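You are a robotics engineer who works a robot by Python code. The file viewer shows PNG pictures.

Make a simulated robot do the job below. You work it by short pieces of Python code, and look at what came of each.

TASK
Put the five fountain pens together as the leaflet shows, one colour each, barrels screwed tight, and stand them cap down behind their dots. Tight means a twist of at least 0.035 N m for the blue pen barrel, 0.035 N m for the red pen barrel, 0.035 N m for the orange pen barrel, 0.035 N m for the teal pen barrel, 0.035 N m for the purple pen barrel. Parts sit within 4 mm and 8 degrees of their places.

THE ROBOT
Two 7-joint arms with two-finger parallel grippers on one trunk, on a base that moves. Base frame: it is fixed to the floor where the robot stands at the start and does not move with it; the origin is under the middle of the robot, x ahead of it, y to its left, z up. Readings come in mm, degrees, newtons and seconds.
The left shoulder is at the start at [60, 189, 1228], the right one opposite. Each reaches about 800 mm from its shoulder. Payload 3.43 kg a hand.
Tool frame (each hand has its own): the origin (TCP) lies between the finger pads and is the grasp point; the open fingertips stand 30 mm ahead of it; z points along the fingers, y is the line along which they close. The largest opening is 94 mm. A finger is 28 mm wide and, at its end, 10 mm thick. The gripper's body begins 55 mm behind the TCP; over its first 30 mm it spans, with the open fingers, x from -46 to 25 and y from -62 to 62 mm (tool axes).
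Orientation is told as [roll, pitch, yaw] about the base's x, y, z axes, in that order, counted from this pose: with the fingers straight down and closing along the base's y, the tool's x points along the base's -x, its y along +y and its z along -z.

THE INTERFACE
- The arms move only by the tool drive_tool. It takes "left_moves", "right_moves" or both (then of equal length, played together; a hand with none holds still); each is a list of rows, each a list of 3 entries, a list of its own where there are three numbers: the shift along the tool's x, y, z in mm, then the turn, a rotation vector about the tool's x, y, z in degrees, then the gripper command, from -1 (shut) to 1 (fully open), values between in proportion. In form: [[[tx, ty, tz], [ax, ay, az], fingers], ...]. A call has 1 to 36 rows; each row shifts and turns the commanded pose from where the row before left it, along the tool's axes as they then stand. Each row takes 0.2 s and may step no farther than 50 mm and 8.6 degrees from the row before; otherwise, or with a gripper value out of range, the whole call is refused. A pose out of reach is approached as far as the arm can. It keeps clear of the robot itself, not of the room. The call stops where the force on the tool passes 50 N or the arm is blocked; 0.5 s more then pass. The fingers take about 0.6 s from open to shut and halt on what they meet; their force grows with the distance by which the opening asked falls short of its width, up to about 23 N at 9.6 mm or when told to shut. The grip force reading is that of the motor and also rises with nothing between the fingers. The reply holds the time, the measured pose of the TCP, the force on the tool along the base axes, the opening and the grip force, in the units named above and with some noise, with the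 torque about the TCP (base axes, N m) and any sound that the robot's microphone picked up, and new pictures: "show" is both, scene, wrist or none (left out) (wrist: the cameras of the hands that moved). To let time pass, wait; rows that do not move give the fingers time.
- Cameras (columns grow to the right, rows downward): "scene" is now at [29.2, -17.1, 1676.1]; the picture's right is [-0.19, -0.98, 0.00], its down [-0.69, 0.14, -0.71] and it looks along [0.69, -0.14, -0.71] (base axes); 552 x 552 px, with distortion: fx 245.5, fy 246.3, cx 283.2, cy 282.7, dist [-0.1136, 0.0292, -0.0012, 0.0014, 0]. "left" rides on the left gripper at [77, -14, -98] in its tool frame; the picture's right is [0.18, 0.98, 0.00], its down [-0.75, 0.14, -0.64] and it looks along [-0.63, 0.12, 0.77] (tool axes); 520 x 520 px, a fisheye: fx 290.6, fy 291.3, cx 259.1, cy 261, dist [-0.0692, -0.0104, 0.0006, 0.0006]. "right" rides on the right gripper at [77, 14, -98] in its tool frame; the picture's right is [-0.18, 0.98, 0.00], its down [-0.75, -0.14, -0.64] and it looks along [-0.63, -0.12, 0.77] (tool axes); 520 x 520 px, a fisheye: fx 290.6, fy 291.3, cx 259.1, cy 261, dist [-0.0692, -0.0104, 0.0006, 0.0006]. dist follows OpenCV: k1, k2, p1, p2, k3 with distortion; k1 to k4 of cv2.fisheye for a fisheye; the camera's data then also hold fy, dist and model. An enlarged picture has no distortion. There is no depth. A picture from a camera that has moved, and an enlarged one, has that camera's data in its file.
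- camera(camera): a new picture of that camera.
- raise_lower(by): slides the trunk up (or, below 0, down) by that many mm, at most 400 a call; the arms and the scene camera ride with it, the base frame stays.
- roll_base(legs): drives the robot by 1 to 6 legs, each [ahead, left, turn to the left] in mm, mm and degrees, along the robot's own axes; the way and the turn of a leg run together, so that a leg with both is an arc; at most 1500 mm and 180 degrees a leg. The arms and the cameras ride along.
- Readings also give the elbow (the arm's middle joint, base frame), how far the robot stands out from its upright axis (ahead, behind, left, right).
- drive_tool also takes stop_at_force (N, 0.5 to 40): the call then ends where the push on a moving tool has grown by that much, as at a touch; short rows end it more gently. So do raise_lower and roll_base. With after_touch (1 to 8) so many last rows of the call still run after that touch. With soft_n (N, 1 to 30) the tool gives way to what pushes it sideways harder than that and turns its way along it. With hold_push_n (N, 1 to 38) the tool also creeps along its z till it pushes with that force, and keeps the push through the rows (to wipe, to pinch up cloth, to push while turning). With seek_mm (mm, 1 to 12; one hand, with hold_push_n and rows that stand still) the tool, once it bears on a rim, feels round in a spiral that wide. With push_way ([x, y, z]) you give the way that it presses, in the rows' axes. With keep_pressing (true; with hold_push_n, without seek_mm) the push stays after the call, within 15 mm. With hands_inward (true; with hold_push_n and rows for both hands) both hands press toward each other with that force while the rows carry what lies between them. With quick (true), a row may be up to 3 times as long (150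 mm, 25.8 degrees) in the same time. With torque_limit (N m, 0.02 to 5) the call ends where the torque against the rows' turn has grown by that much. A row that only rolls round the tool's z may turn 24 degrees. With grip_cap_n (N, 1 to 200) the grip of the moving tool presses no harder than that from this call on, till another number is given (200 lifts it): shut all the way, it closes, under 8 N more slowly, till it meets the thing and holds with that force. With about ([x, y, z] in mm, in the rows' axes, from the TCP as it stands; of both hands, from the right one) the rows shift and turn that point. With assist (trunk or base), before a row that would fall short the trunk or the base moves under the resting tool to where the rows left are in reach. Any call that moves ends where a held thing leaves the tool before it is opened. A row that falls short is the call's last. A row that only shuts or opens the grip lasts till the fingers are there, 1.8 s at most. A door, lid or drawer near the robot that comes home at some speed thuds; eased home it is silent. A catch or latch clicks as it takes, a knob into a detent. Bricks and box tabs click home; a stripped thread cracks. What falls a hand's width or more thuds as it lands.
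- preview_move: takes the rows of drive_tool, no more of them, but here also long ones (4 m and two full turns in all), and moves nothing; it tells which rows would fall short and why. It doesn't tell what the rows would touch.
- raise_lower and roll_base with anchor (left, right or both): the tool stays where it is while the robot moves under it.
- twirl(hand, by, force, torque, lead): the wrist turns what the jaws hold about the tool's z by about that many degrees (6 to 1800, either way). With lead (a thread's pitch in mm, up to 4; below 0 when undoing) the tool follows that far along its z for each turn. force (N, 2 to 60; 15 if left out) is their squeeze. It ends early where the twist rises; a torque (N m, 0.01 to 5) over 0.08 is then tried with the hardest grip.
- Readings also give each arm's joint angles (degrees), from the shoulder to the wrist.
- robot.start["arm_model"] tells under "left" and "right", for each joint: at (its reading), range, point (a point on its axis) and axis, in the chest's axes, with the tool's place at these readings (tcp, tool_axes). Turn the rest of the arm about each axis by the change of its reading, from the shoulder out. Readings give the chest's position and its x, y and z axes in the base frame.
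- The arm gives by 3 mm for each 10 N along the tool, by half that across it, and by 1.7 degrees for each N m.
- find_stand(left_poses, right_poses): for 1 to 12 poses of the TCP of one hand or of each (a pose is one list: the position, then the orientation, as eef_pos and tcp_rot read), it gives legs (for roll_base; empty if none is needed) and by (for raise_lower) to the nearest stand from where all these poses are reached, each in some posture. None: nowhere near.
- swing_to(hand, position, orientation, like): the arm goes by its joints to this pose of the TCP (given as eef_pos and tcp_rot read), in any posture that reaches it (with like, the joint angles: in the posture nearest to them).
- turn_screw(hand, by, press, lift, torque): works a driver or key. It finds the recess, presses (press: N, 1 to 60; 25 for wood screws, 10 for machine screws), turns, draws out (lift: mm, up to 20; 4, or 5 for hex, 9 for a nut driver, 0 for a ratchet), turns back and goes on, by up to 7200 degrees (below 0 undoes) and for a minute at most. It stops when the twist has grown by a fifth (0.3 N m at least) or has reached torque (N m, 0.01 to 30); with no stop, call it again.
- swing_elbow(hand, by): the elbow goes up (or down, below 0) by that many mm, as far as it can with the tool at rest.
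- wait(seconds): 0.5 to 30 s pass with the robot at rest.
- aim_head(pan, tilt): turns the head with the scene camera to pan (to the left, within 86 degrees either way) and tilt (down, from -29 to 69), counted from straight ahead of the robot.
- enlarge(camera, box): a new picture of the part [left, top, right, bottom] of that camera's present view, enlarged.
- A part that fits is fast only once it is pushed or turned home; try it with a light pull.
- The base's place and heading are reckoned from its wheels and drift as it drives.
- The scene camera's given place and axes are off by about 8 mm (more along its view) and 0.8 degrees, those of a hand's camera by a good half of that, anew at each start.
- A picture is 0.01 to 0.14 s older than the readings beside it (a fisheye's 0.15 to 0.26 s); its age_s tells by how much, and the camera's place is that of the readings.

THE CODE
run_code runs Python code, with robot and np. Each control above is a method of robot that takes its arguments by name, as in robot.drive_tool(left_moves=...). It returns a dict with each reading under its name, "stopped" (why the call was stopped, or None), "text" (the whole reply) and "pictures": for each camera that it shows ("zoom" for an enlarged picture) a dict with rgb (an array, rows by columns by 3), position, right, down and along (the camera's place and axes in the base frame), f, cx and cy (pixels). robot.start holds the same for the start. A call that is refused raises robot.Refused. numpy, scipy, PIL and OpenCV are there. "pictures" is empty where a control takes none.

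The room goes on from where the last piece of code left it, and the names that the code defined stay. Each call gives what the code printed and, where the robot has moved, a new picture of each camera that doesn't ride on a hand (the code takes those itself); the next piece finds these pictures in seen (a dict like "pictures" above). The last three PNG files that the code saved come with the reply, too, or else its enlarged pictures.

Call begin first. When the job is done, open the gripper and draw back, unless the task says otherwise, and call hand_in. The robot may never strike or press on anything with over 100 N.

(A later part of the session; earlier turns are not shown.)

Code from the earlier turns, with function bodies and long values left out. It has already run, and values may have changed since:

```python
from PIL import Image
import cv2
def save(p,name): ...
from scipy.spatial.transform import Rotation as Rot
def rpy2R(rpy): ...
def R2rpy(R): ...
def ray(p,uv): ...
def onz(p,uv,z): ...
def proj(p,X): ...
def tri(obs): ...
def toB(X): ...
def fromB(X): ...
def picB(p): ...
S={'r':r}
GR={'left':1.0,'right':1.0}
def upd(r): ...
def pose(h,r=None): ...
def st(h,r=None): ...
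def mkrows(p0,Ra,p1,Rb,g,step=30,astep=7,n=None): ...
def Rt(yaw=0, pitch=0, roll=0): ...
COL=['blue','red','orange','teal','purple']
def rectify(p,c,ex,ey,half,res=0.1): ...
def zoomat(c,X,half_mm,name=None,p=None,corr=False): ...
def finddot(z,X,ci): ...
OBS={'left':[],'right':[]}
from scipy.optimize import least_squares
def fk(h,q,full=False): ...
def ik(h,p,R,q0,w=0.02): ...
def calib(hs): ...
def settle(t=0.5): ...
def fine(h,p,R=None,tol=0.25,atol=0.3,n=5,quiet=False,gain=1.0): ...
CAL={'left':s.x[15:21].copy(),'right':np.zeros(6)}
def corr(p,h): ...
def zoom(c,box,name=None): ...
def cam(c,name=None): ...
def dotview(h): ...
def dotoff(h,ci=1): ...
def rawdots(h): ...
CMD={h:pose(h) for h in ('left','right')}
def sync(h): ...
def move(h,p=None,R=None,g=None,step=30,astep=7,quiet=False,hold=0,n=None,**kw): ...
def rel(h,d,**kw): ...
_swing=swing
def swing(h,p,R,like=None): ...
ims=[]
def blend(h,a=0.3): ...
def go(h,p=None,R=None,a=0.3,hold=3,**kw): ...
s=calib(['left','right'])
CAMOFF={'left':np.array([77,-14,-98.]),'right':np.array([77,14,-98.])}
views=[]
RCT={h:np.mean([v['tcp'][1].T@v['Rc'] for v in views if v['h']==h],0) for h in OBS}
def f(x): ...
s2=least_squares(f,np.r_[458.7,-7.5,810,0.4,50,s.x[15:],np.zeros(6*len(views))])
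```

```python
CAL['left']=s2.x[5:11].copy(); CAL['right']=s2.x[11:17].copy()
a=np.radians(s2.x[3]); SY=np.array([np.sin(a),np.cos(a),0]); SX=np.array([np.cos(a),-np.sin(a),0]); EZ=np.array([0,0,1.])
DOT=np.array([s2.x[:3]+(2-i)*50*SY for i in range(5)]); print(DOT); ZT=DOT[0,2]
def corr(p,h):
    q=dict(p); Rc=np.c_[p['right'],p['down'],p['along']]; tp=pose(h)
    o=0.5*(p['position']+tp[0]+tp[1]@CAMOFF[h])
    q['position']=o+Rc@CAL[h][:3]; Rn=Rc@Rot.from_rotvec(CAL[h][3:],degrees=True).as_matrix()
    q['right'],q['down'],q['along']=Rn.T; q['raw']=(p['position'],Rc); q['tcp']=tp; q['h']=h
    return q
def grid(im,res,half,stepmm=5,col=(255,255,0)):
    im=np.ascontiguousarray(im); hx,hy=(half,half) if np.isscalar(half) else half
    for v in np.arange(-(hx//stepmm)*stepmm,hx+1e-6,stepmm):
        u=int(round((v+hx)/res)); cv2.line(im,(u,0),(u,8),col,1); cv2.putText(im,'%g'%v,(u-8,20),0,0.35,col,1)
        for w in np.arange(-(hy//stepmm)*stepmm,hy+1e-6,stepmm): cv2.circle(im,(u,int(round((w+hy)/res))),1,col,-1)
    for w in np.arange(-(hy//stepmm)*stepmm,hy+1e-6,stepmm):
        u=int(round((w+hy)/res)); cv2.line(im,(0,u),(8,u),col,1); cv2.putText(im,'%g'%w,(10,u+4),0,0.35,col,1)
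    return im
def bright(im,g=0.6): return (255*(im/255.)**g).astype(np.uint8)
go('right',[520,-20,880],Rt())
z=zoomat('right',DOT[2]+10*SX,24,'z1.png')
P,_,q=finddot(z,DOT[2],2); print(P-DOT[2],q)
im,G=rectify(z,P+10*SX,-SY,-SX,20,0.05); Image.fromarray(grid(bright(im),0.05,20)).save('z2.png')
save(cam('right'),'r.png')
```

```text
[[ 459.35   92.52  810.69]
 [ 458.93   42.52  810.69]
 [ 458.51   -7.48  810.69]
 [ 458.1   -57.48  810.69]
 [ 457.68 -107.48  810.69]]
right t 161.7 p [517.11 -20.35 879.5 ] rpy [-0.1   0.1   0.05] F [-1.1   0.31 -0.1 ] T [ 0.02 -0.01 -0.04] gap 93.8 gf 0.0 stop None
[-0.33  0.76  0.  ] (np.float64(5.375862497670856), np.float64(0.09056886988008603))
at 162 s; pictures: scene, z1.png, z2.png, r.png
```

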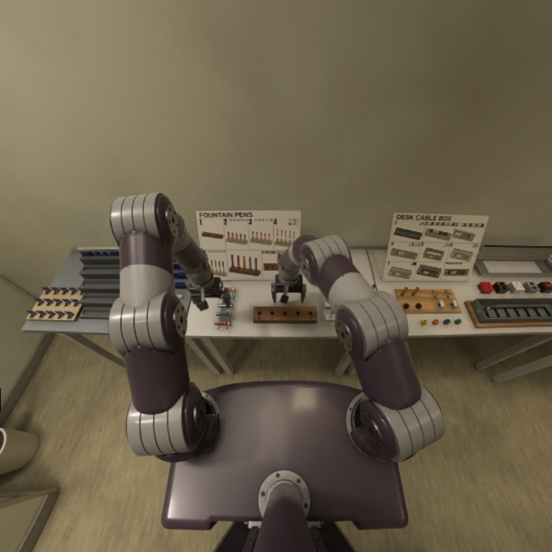

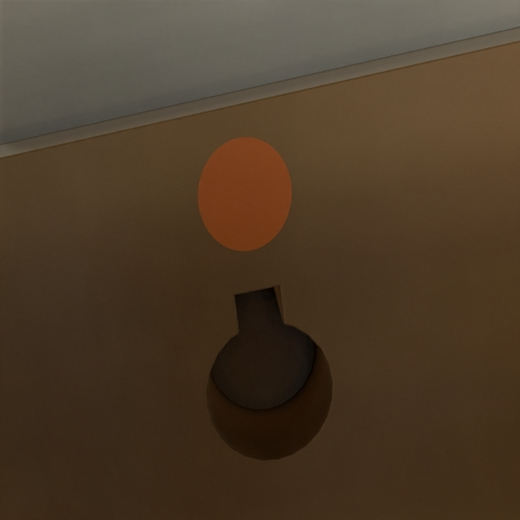

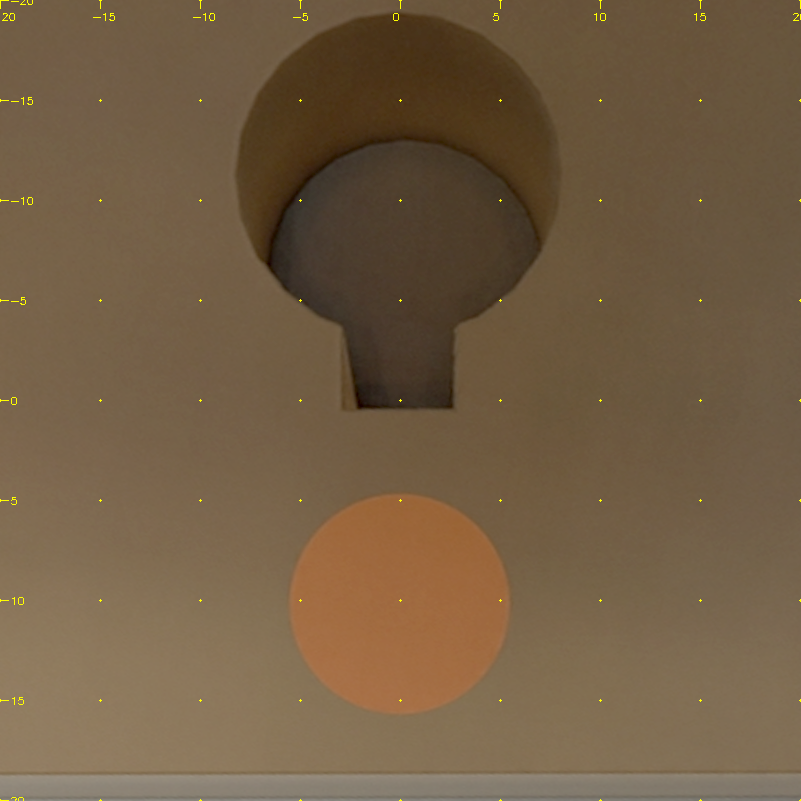

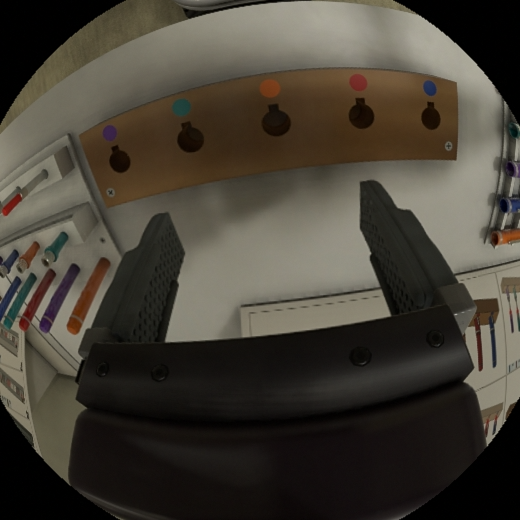

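```python
HOLE=DOT+21.4*SX
go('right',[450,-130,980],Rt())
go('left',[500,240,880],Rt())
pa=cam('left','l.png')
ca=zoom('left',[150,60,400,310],'z1.png')
go('left',[470,200,880],Rt(90))
cb=zoom('left',[130,60,390,320],'z2.png')
print(ca['position'],cb['position'])
```

```text
right t 163.6 p [ 449.79 -131.37  978.9 ] rpy [-0.1   0.1   0.05] F [ 0.3 -0.4 -0.1] T [ 0.01 -0.03  0.03] gap 93.8 gf 0.0 stop None
left t 165.1 p [498.47 240.56 881.9 ] rpy [-0.2   0.1  -0.15] F [-0.12 -0.84 -0.3 ] T [-0.01  0.    0.  ] gap 93.9 gf 0.0 stop None
left t 168.4 p [470.71 200.44 879.3 ] rpy [ 0.3  -0.1  89.85] F [-0.18  0.74  0.1 ] T [-0.03 -0.01  0.01] gap 93.9 gf 0.1 stop None
[422.65 223.18 975.58] [488.78 124.38 973.41]
at 168 s; pictures: scene, l.png, z1.png, z2.png
```

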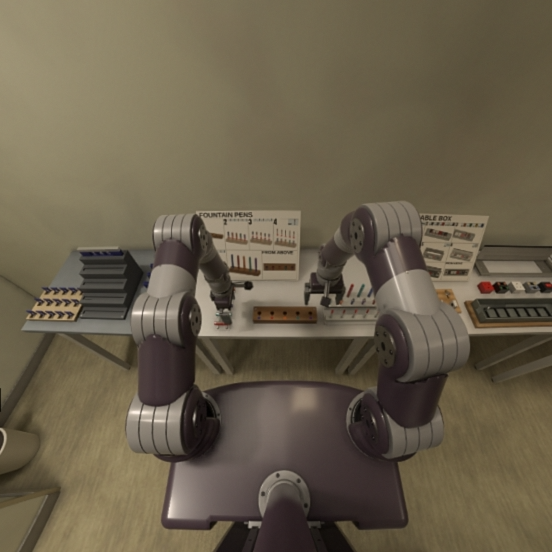

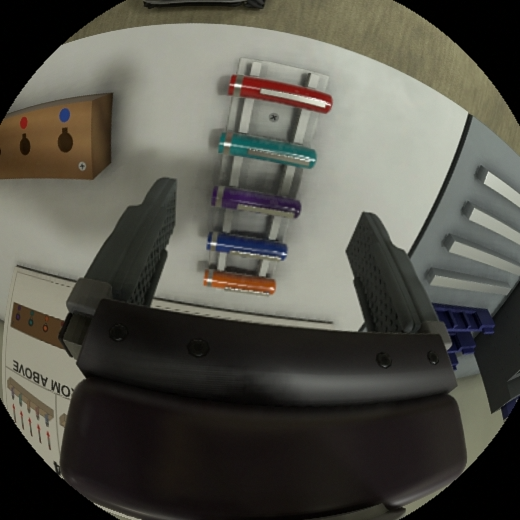

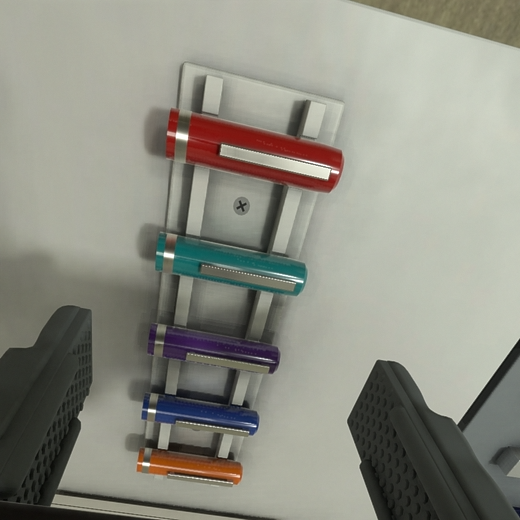

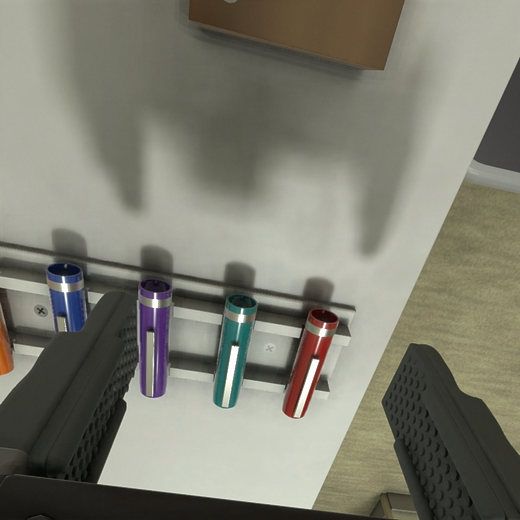

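```python
print('screw',tri([(ca,(241,206)),(cb,(269,348))]))
print('clip end red',tri([(ca,(220,151)),(cb,(315,359))]),tri([(ca,(329,173)),(cb,(297,417))]))
print('clip end teal',tri([(ca,(201,269)),(cb,(235,346))]),tri([(ca,(296,286)),(cb,(225,407))]))
print('plate corner',tri([(ca,(184,63)),(cb,(354,307))]))
print('rail corner',tri([(ca,(206,75)),(cb,(351,336))]))
p,R=cb['tcp']; pl=zoom('left',[40,120,240,340]); pl2=zoom('left',[310,170,480,340])
im,G=rectify(pl,p-47*R[:,1],R[:,0],R[:,2],(25,40),0.15); im2,G=rectify(pl2,p+47*R[:,1],R[:,0],R[:,2],(25,40),0.15)
Image.fromarray(np.hstack([grid(bright(im),0.15,(25,40)),grid(bright(im2),0.15,(25,40))])).save('z1.png')
im,G=rectify(ca,[500,230,803],[0,-1,0],[-1,0,0],(50,105),0.2); im2,G=rectify(cb,[500,230,803],[0,-1,0],[-1,0,0],(50,105),0.2)
Image.fromarray(np.hstack([grid(im,0.2,(50,105),10),grid(im2,0.2,(50,105),10)])).save('z2.png')
```

```text
screw (array([461.32, 238.46, 780.57]), [0.46, 0.46])
clip end red (array([441.31, 225.9 , 805.45]), [0.33, 0.33]) (array([440.81, 264.42, 805.43]), [0.41, 0.41])
clip end teal (array([481.26, 225.6 , 805.47]), [0.34, 0.34]) (array([481.19, 265.11, 804.62]), [0.31, 0.31])
plate corner (array([421.22, 208.96, 775.41]), [0.45, 0.45])
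rail corner (array([422.93, 217.67, 791.39]), [0.35, 0.35])
at 168 s; pictures: z1.png, z2.png
```

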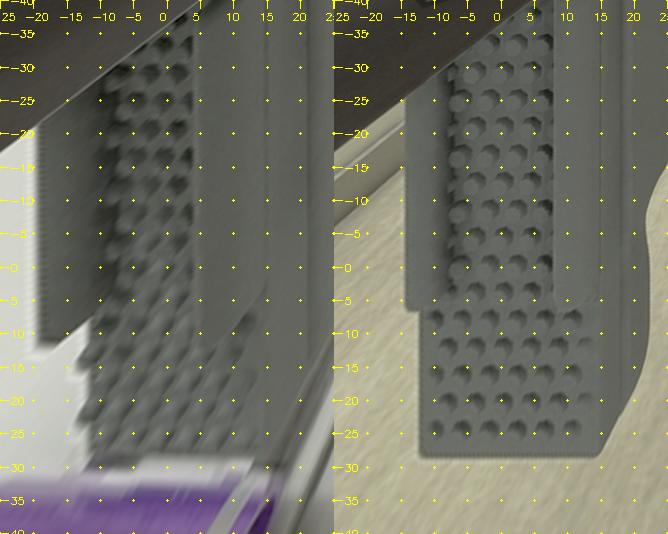

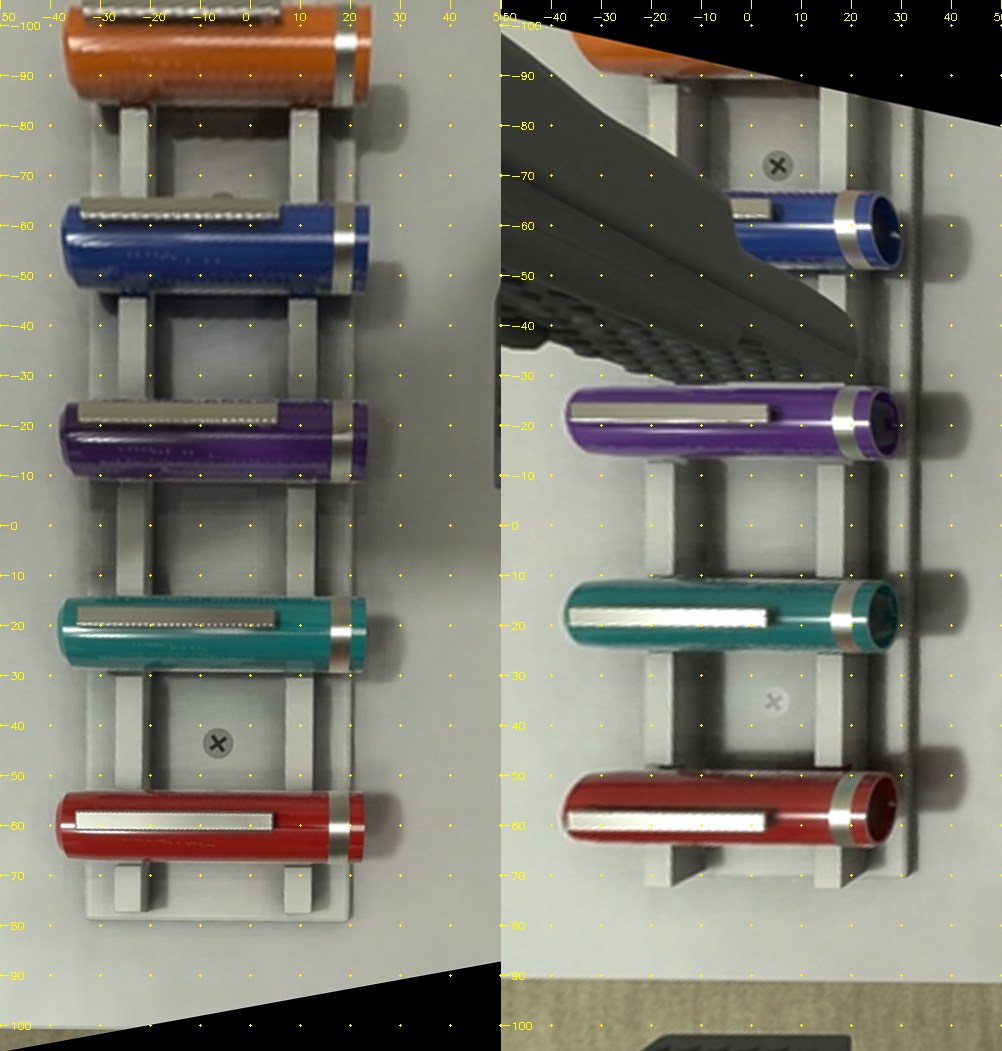

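```python
def gcmd(w): return float(np.clip(2*w/94-1,-1,1))
def grip(h,w,n=3,**kw):
    GR[h]=gcmd(w); r=upd(robot.drive_tool(**{h+'_moves':[[[0,0,0],[0,0,0],GR[h]]]*n},**kw)); st(h); return r
go('left',[450,200,930],Rt(0))
grip('left',20); a1=zoom('left',[160,140,360,340],'z1.png')
grip('left',0); a2=zoom('left',[160,140,360,340],'z2.png')
```

```text
left t 171.7 p [450.78 200.11 931.4 ] rpy [-0.2   0.    0.05] F [ 0.38 -0.34 -0.1 ] T [-0.01  0.   -0.03] gap 93.9 gf 0.1 stop None
left t 172.9 p [450.66 199.77 931.1 ] rpy [-0.2   0.3   0.15] F [-0.08 -0.56 -0.4 ] T [ 0.03 -0.03  0.02] gap 19.7 gf 0.1 stop None
left t 173.9 p [450.68 199.91 931.1 ] rpy [-0.2   0.3   0.15] F [1.32 0.73 0.  ] T [ 0.   -0.04  0.01] gap 0.0 gf 18.0 stop None
at 174 s; pictures: scene, z1.png, z2.png
```

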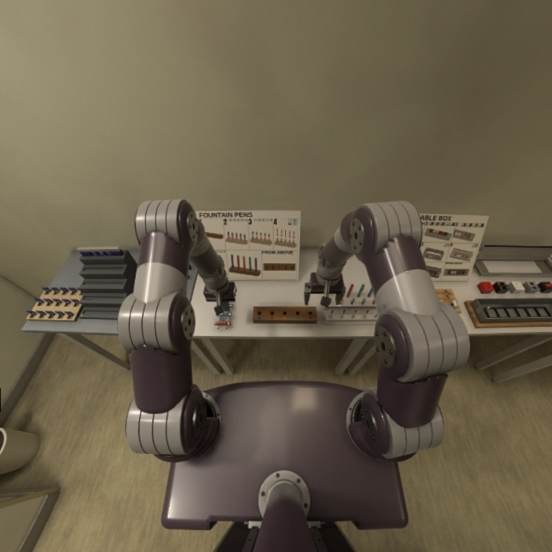

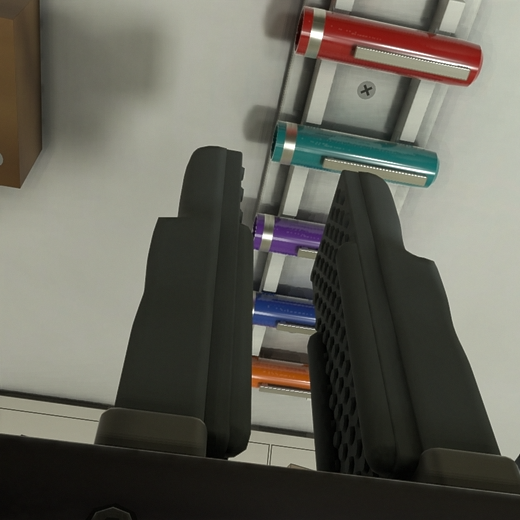

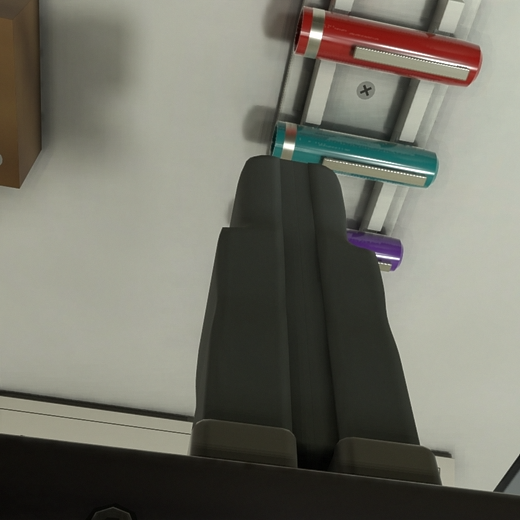

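```python
grip('left',27)
go('left',[500,200,900],Rt(0,-10))
la=cam('left','l.png')
sc=zoom('scene',[190,200,310,320],'z1.png')
for name,p_,R_,q0 in [('pick',[441,202,818],Rt(90,-30),[0,60,0,90,-125,-38,0]),('pick',[441,202,818],Rt(90,-30),[0,60,0,90,125,-38,0]),('pick',[601,202,818],Rt(90,-30),[0,60,0,90,-125,-38,0]),('pick',[601,202,818],Rt(90,-30),[0,60,0,90,125,-38,0]),('ins',[460,92,850],Rt(0,-60),[0,60,0,90,0,-38,0]),('ins',[460,-108,850],Rt(0,-60),[0,60,0,90,0,-38,0])]:
    print(name,*ik('left',p_,R_,q0))
```

```text
left t 174.9 p [450.5  200.15 931.3 ] rpy [-0.3  -0.2   0.15] F [ 1.08  0.55 -0.3 ] T [-0.01 -0.02  0.01] gap 27.1 gf 0.1 stop None
left t 176.0 p [499.31 198.12 902.5 ] rpy [-0.1  -9.8   0.15] F [0.37 1.02 0.3 ] T [-0.01  0.03 -0.01] gap 27.1 gf 0.1 stop None
pick [ -13.21   83.38  -12.27  107.65  -87.89   29.6  -169.  ] 19.313517320708808
pick [-13.03  75.26   6.26  89.81 116.32 -32.96 -15.61] 0.002335293096589985
pick [   2.81   86.34  -12.33   84.57 -161.     -1.54 -117.15] 84.80921271477038
pick [ -9.25 111.99 -12.2   21.67 147.64 -67.21 -65.72] 0.5969306090149247
ins [-23.26  73.82  23.6  103.4   20.34 -79.39   8.17] 0.009080680363375698
ins [-53.09  81.77   6.93  87.42  54.94 -57.76  -3.69] 0.016272699728743123
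at 176 s; pictures: scene, l.png, z1.png
```

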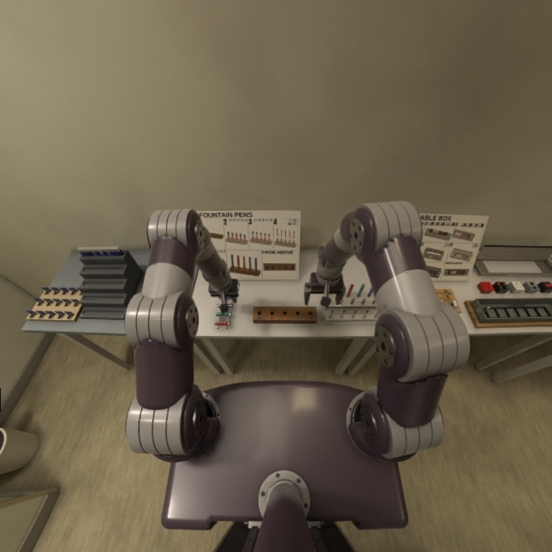

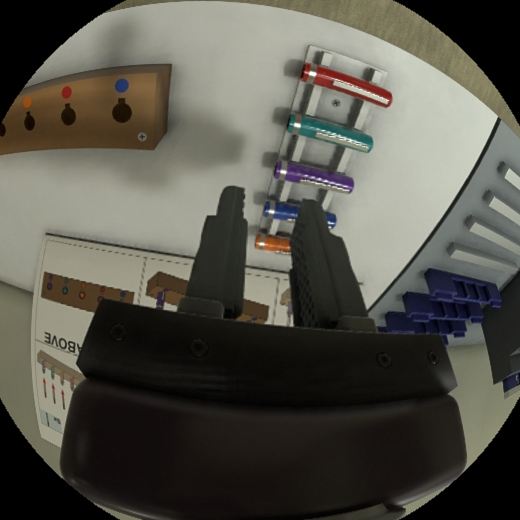

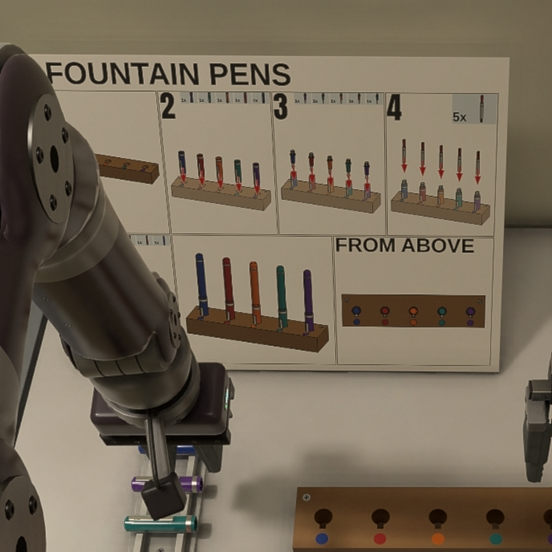

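```python
print(onz(la,(48,234),777),onz(la,(185,256),777),onz(la,(270,270),777))
print(onz(sc,(499,372),777),onz(sc,(240,369),777))
def ikz(h,p,R,q0,dz): return ik(h,np.array(p)-[0,0,dz],R,q0)
for dz in (-60,-120):
  print(dz)
  for name,p_,R_,q0 in [('pick',[441,202,818],Rt(90,-30),[0,60,0,90,125,-38,0]),('pick',[601,202,818],Rt(90,-30),[0,60,0,90,125,-38,0]),('pick+',[441,202,818],Rt(90,-30),[0,60,0,90,-55,38,150]),('ins',[460,92,850],Rt(0,-60),[0,60,0,90,0,-38,0]),('ins',[460,-108,850],Rt(0,-60),[0,60,0,90,0,-38,0])]:
    q,e=ikz('left',p_,R_,q0,dz); print(name,q,round(e,2),fk('left',q,True)[2][3]+[0,0,dz])
```

```text
[661.01 -67.97 777.  ] [663.26 133.57 777.  ] [666.21 231.95 777.  ]
[650.33 -68.45 777.  ] [653.73 187.82 777.  ]
-60
pick [-13.03  65.15   5.59  98.33 119.34 -34.01 -19.22] 0.0 [ 358.05  118.72 1254.59]
pick [ -9.27  92.43  -9.4   47.81 145.07 -59.59 -59.91] 0.04 [ 376.69  135.97 1146.36]
pick+ [-13.03  63.69   8.49  96.62 -60.32  34.14 160.35] 0.01 [ 356.78  119.03 1254.17]
ins [-23.27  62.17  23.91 113.82  20.41 -78.54   7.85] 0.01 [ 337.2    68.58 1218.65]
ins [-53.09  70.81   7.35  97.06  55.42 -57.25  -4.56] 0.02 [ 248.27  -62.34 1219.18]
-120
pick [-13.03  55.93   3.74 105.08 124.55 -36.3  -25.6 ] 0.0 [ 339.25  123.06 1247.44]
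pick [ -9.27  81.79  -8.85  57.4  145.24 -60.01 -60.25] 0.03 [ 375.41  136.18 1144.35]
pick+ [-13.03  54.77   6.02 103.78 -55.24  36.4  154.15] 0.0 [ 338.39  123.27 1247.07]
ins [-23.28  50.94  22.01 123.54  20.69 -75.35   6.62] 0.01 [ 322.59   74.85 1221.71]
ins [-53.1   60.81   6.25 105.12  57.11 -55.55  -7.61] 0.02 [ 239.79  -51.06 1215.76]
at 176 s; pictures: none, as the robot has not moved
```

```python
go('left',[450,200,960],Rt()); go('right',[430,-200,1020],Rt())
r=upd(robot.raise_lower(by=-70,anchor='both')); st('left'); st('right'); print(r['chest position'],r['trunk travel left (down, up)'])
sync('left'); sync('right')
RP=Rt(90,-30)
q,e=ik('left',[441,200,940],RP,[-13,60,5,98,119,-34,-19]); print(q,e)
swing('left',[441,200,940],RP,q)
go('left',[441,195,870],RP); print(S['r']['left_joint angles'],S['r']['chest position'])
pl=cam('left','l.png'); c1=zoom('left',[150,130,350,330],'z1.png')
```

```text
left t 177.3 p [449.22 200.19 961.4 ] rpy [ 0.2  -0.4   0.15] F [-0.08 -0.06  0.5 ] T [-0.02  0.03  0.04] gap 27.1 gf 0.0 stop None
right t 178.6 p [ 429.8 -199.1 1021.3] rpy [0.2  0.   0.05] F [-0.78 -0.46  1.  ] T [ 0.02 -0.02 -0.04] gap 93.8 gf 0.0 stop None
left t 180.5 p [450.31 200.75 962.4 ] rpy [ 0.2  -0.4   0.15] F [ 0.14 -0.52 -0.7 ] T [ 0.   -0.04  0.02] gap 27.1 gf 0.1 stop None
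right t 180.5 p [ 429.43 -199.12 1021.8 ] rpy [0.1  0.   0.05] F [0.78 0.46 0.1 ] T [0.04 0.   0.03] gap 93.8 gf 0.1 stop None
[105.4, 138.6, 1160.9] [-731.0, 259.0]
[-13.42  45.85   1.71 109.53 132.33 -41.16 -35.08] 0.005384311912122231
left t 183.2 p [441.08 200.26 939.3 ] rpy [ -0.1  -30.2   90.15] F [ 0.42 -0.06  0.3 ] T [-0.03 -0.01  0.01] gap 27.1 gf 0.0 stop None
[-13.6, 51.2, -8.6, 115.5, 131.3, -40.6, -33.5]
left t 184.4 p [439.85 194.37 868.  ] rpy [ -0.   -30.3   89.95] F [ 0.   0.  -0.7] T [-0.   -0.03 -0.01] gap 27.1 gf 0.0 stop None
[-14.3, 60.9, -4.8, 109.5, 124.3, -36.3, -23.7] [105.0, 137.5, 1162.2]
at 184 s; pictures: scene, l.png, z1.png
```

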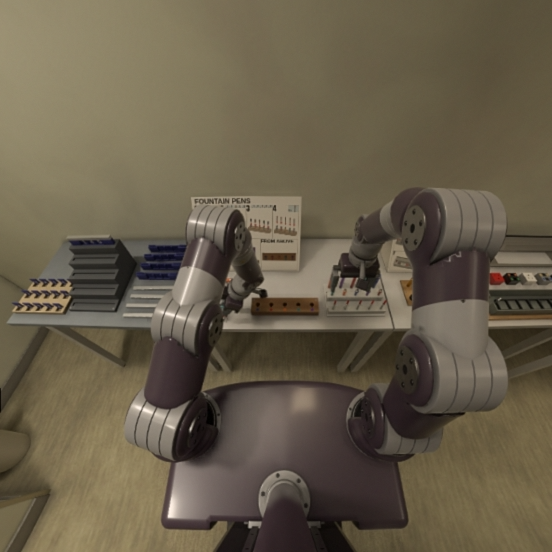

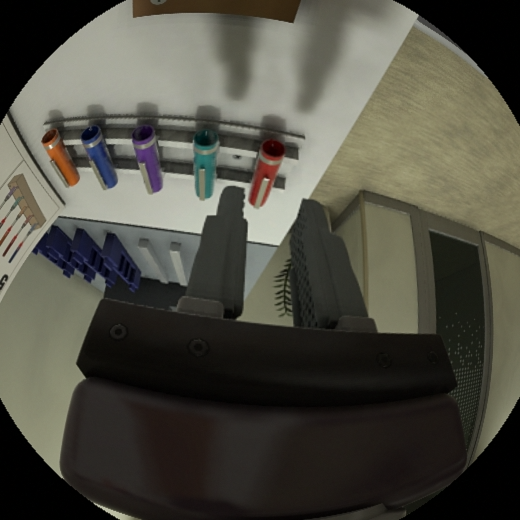

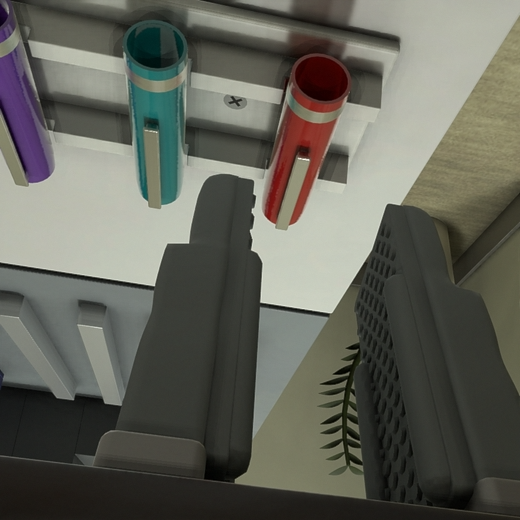

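```python
c2=zoom('left',[175,115,305,245]); c3=zoom('left',[30,100,170,240])
im,G=rectify(c2,[461,206.6,795],[1,0,0],[0,0,-1],(40,20),0.08)
Image.fromarray(grid(bright(im),0.08,(40,20))).save('z1.png')
im,G=rectify(c3,[561,206.6,795],[1,0,0],[0,0,-1],(55,20),0.11)
Image.fromarray(grid(bright(im),0.11,(55,20))).save('z2.png')
print(c2['position'])
im,G=rectify(ca,[461,238,795.5],[0,-1,0],[-1,0,0],(40,35),0.08)
Image.fromarray(grid(im,0.08,(40,35))).save('z3.png')
```

```text
[458.34  81.97 910.97]
at 184 s; pictures: z1.png, z2.png, z3.png
```

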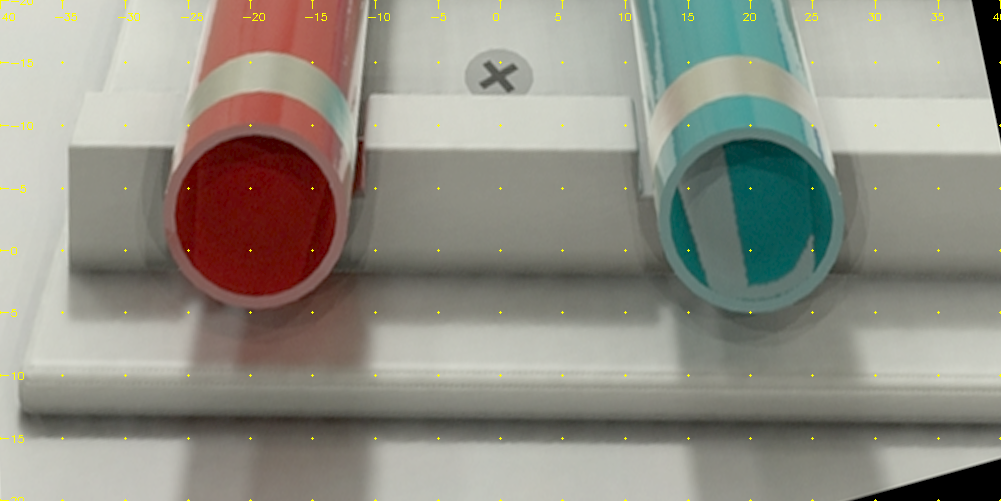

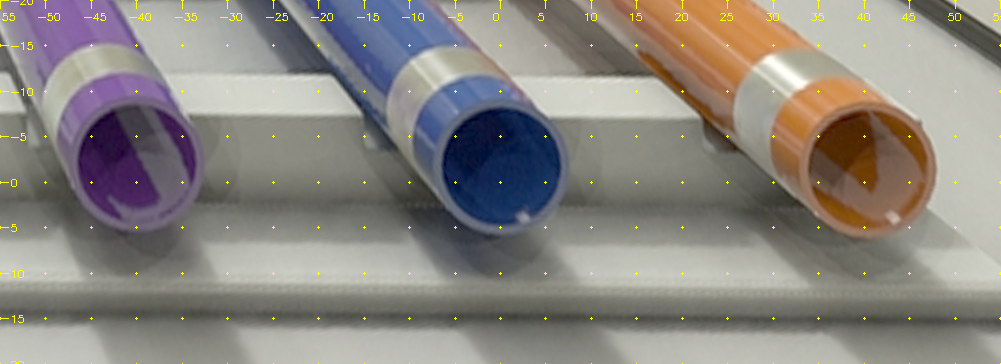

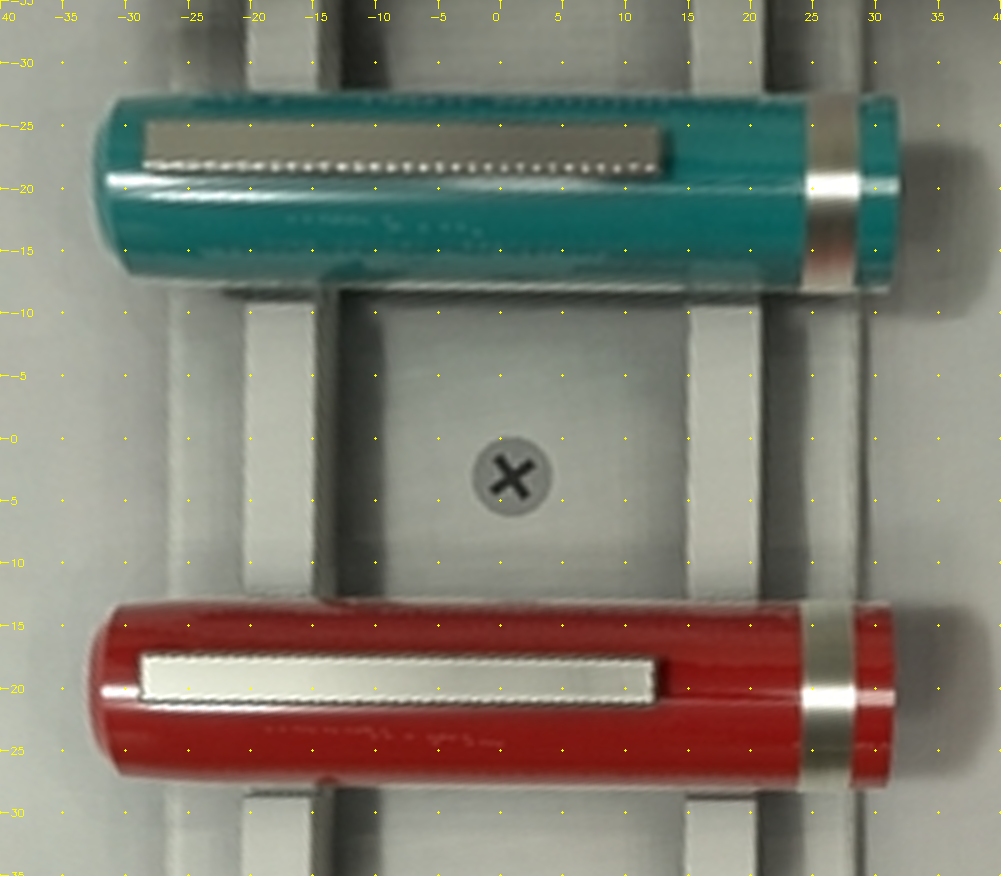

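```python
CAPX={'red':441.4,'teal':481.2,'purple':521.2,'blue':561.1,'orange':601.0}
def pickpose(c): return np.array([CAPX[c],216.6,794.3])-30*RP[:,2]
P=pickpose('red'); print(P)
go('left',P+[0,0,25],RP)
go('left',P+[0,0,1],RP,step=5,stop_at_force=4)
c1=zoom('left',[190,150,340,300],'z1.png')
im,G=rectify(c1,[441.4,207.2,796.5],[1,0,0],[0,0,-1],(30,25),0.08)
Image.fromarray(grid(bright(im),0.08,(30,25))).save('z2.png')
```

```text
[441.4  201.6  820.28]
left t 185.3 p [440.6 199.9 845.6] rpy [  0.1  -29.8   90.15] F [0.44 0.08 0.3 ] T [ 0.   -0.02  0.01] gap 27.1 gf 0.1 stop None
left t 187.1 p [441.72 202.6  822.  ] rpy [  0.1  -29.8   90.15] F [ 0.32 -0.76  1.4 ] T [-0.02 -0.07  0.  ] gap 27.1 gf 0.0 stop None
at 187 s; pictures: scene, z1.png, z2.png
```

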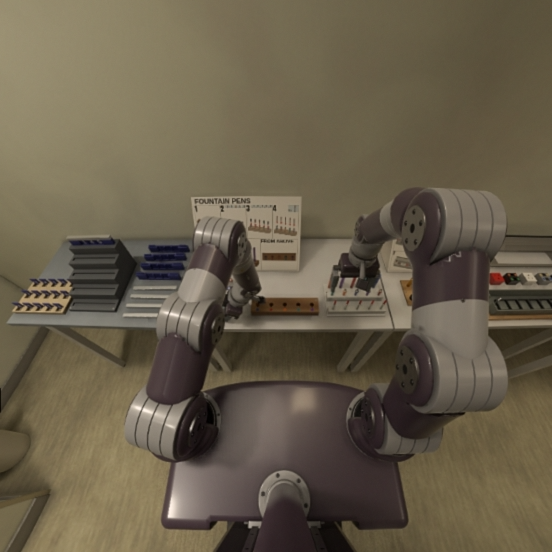

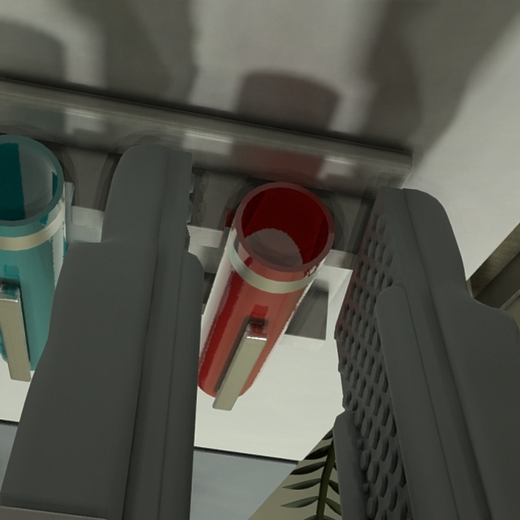

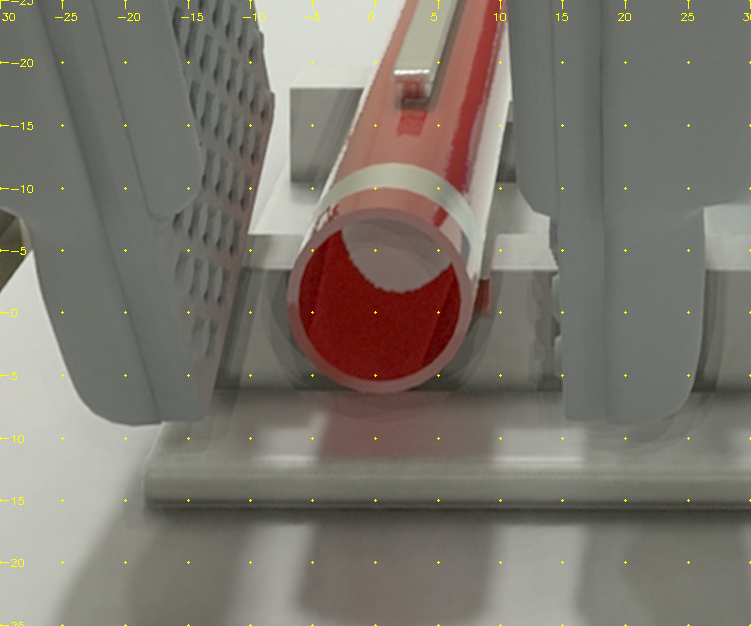

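```python
grip('left',0,n=4)
c1=zoom('left',[190,150,340,300],'z1.png')
go('left',CMD['left'][0]+[0,0,15],step=4,stop_at_force=6)
go('left',CMD['left'][0]+[0,0,60])
c2=zoom('left',[190,150,340,300],'z2.png')
```

```text
left t 188.3 p [441.6  202.26 822.2 ] rpy [  0.2  -29.8   90.15] F [-0.04 -0.78 -0.1 ] T [ 0.01  0.01 -0.02] gap 14.0 gf 22.8 stop None
left t 189.9 p [440.83 200.44 836.7 ] rpy [  0.2  -29.8   90.15] F [-0.16 -0.62 -0.2 ] T [ 0.02 -0.03  0.03] gap 14.0 gf 22.8 stop None
left t 191.0 p [439.45 200.79 896.5 ] rpy [  0.2  -29.8   90.15] F [-0.46 -0.22 -0.5 ] T [0.02 0.01 0.02] gap 14.0 gf 22.7 stop None
at 191 s; pictures: scene, z1.png, z2.png
```

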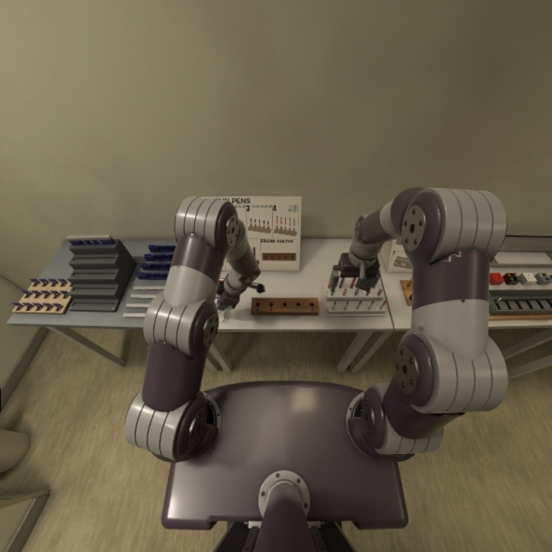

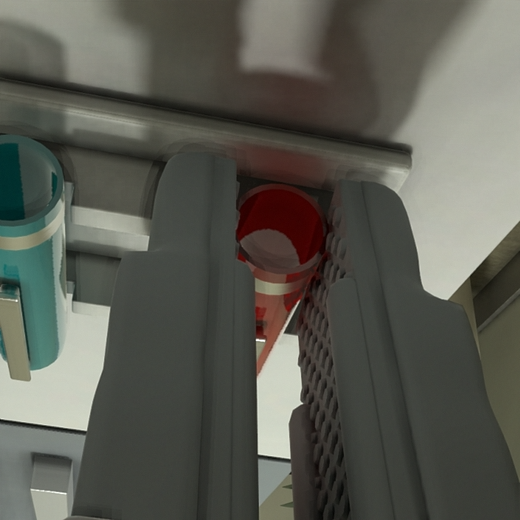

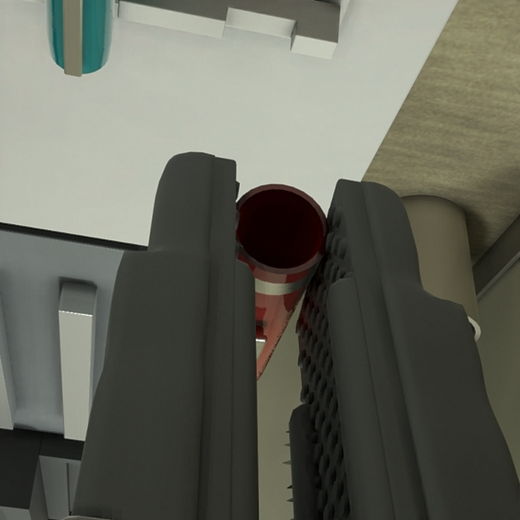

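```python
Q=np.array([[0,0,-1],[1,0,0],[0,-1,0.]])
RI=Q@RP; print(RI,R2rpy(RI))
for i in range(5):
    for q0 in ([-30,60,20,110,30,-70,-168],[-30,90,-20,100,30,-70,168],[-30,40,60,100,30,-70,-168]):
        q,e=ik('left',HOLE[i]+[-23,0,45],RI,q0); print(COL[i],q,round(e,2))
p0,Ra=CMD['left']
rows=mkrows(p0,Ra,np.array([440,150,930.]),Ra,-1,n=1)+mkrows(np.array([440,150,930.]),Ra,HOLE[1]+[-23,0,110],RI,-1,n=20)+mkrows(HOLE[1]+[-23,0,110],RI,HOLE[1]+[-23,0,40],RI,-1,n=3)
print(robot.preview_move(left_moves=rows)['text'])
```

```text
[[ 0.5   0.    0.87]
 [-0.   -1.    0.  ]
 [ 0.87 -0.   -0.5 ]] [ -0.  60. 180.]
blue [ -23.8    79.64  -11.55  135.98   20.75  -82.7  -169.  ] 4.43
blue [-26.37  17.12  92.    63.66  33.88 -52.15 169.  ] 12.18
blue [ -23.8    79.23  -10.75  135.59   20.75  -82.69 -169.  ] 4.43
red [ -33.48   78.01  -10.85  131.43   29.34  -76.11 -169.  ] 1.61
red [-34.74  19.55  92.    58.03  41.79 -51.1  169.  ] 6.31
red [ -33.48   77.23   -9.33  130.67   29.34  -76.09 -169.  ] 1.63
orange [ -41.41   78.06  -11.96  126.76   36.61  -70.56 -169.  ] 5.03
orange [-41.72  24.47  87.98  54.73  47.95 -50.9  169.  ] 0.07
orange [ -41.41   77.85  -11.54  126.55   36.61  -70.55 -169.  ] 5.03
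teal [ -47.33   78.32  -12.2   121.26   41.44  -66.34 -169.  ] 11.28
teal [-48.3   36.58  68.13  63.58  54.38 -52.69 169.  ] 0.06
teal [ -47.32   78.24  -12.03  121.17   41.44  -66.34 -169.  ] 11.29
purple [ -51.72   78.94  -12.26  115.33   44.32  -62.78 -169.  ] 18.47
purple [-54.26  83.85 -23.   112.2   61.46 -55.5  169.  ] 8.65
purple [ -51.72   78.89  -12.17  115.28   44.32  -62.78 -169.  ] 18.47
every row is in reach
at 191 s; pictures: scene
```

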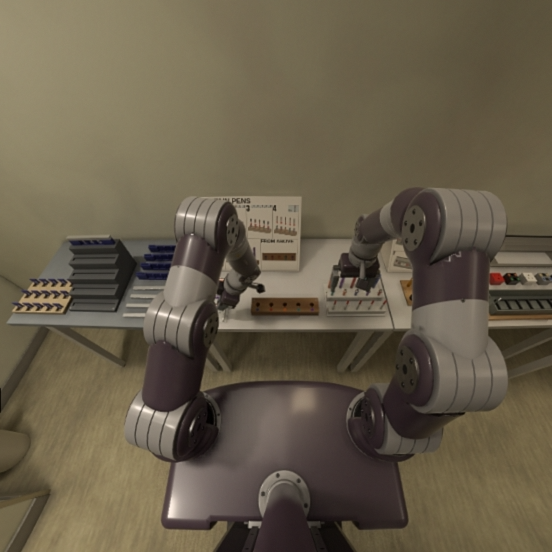

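```python
RS=Rot.from_euler('z',-0.48,degrees=True).as_matrix()
RI=RS@Q@RP
go('left',[440,150,930],RP)
go('left',HOLE[1]+[-24,0,110],RI,astep=6); print(S['r']['left_joint angles'])
RO=Rt(90,-10)
go('right',[450,-150,1000],RO); go('right',HOLE[1]+[10,-140,110],RO); print(S['r']['right_joint angles'])
pr=cam('right','r.png'); pl=cam('left','l.png')
o1=zoomat('right',HOLE[1]+[0,0,50],80,'z1.png')
```

```text
left t 192.3 p [441.68 152.28 930.8 ] rpy [ -0.1  -30.    89.95] F [-0.26  0.18  0.5 ] T [ 0.01 -0.03 -0.02] gap 14.0 gf 22.8 stop None
left t 197.0 p [456.18  42.03 919.1 ] rpy [  0.2   59.8  179.55] F [ 0.44  0.58 -0.3 ] T [0.   0.01 0.03] gap 14.0 gf 23.0 stop None
[-33.2, 5.1, 85.5, 78.0, 36.9, -50.5, 172.2]
right t 201.0 p [ 450.99 -150.28  999.4 ] rpy [  0.1  -10.2   89.75] F [0.26 0.32 0.1 ] T [-0.   -0.05  0.01] gap 93.8 gf 0.0 stop None
right t 202.5 p [490.56 -97.54 917.5 ] rpy [  0.   -10.1   89.85] F [ 0.01  1.   -0.1 ] T [-0.02  0.02  0.01] gap 93.8 gf 0.1 stop None
[-7.4, 36.1, 28.5, 81.2, 18.1, 34.2, -97.4]
at 203 s; pictures: scene, r.png, l.png, z1.png
```

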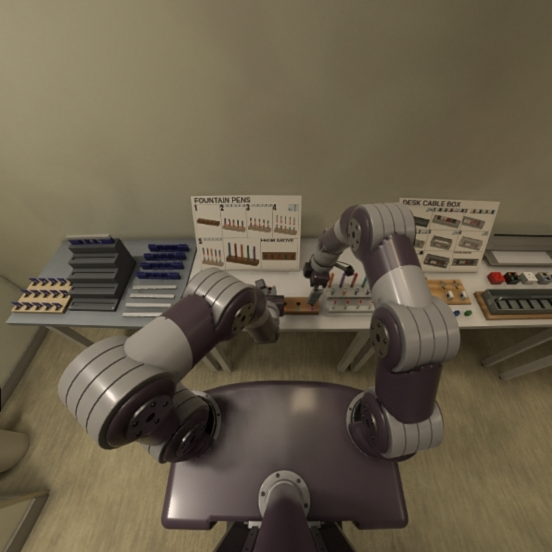

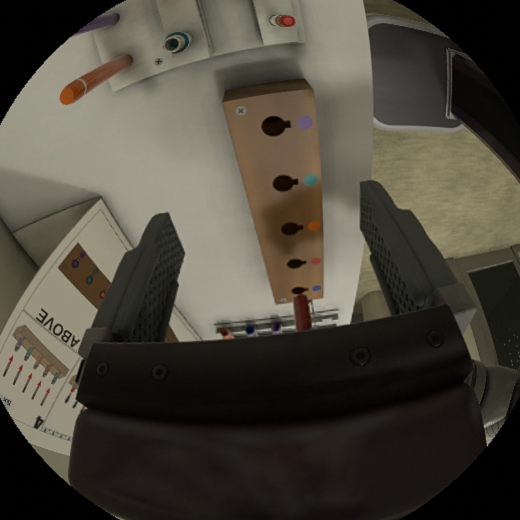

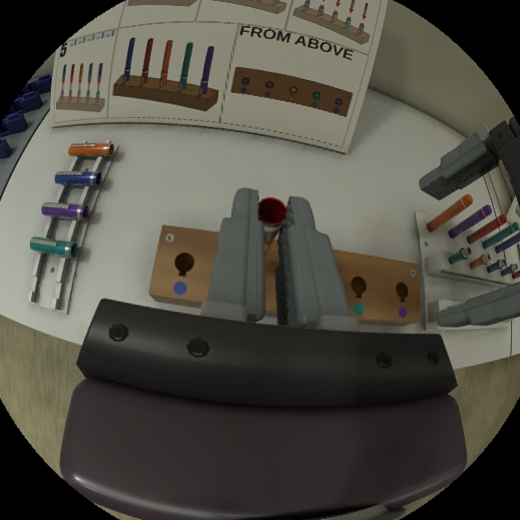

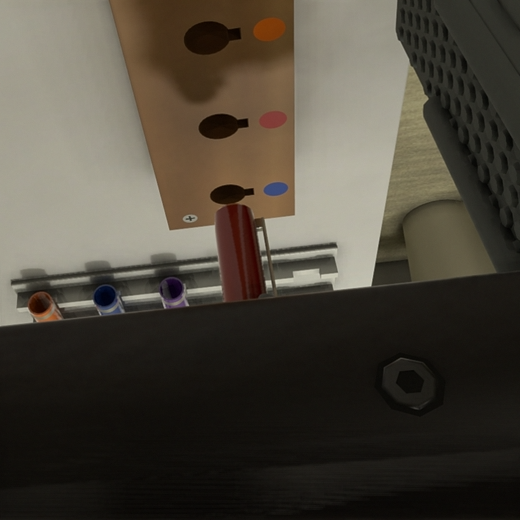

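```python
RO=Rt(90,-25)
go('right',HOLE[1]+[10,-130,100],RO); print(S['r']['right_joint angles'])
go('left',HOLE[1]+[-24.1,0,73.6],RI,step=10); print(S['r']['left_joint angles'])
def anchor(z,ci):
    # shift the picture's camera so that the seen dot lands on its known place
    P,im,q=finddot(z,DOT[ci],ci); z=dict(z)
    if P is not None and q[1]<0.25: z['position']=z['position']-(P-DOT[ci])
    print('anchor',None if P is None else P-DOT[ci],q); return z
def sideview(h,ci,name,zc=25,half=(30,45),res=0.1,anch=True):
    z=zoomat(h,HOLE[ci]+[0,0,zc],max(half)*1.0)
    if anch: z=anchor(z,ci)
    im,G=rectify(z,HOLE[ci]+[0,0,zc],SX,-EZ,half,res)
    im=grid(bright(im,0.75),res,half)
    Image.fromarray(im).save(name); return z
o1=sideview('right',1,'z1.png',zc=30)
o2=zoomat('right',HOLE[1]+[-6,0,5],22,'z2.png')
o3=zoom('left',[200,170,340,310],'z3.png')
```

```text
right t 203.8 p [491.61 -85.69 910.4 ] rpy [ -0.1  -25.    89.85] F [0.02 0.64 0.4 ] T [-0.    0.02 -0.01] gap 93.8 gf 0.1 stop None
[-2.2, 36.7, 33.5, 77.6, 42.2, 39.0, -122.5]
left t 205.3 p [456.3   42.37 883.6 ] rpy [  0.1   60.   179.35] F [ 0.32 -0.26 -0.1 ] T [0.01 0.02 0.02] gap 14.0 gf 22.4 stop None
[-33.3, 9.9, 90.4, 69.2, 36.5, -51.2, 172.9]
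anchor [-0.4   4.56  0.  ] (np.float64(5.403103667678877), np.float64(0.03149619632546587))
at 205 s; pictures: scene, z1.png, z2.png, z3.png
```

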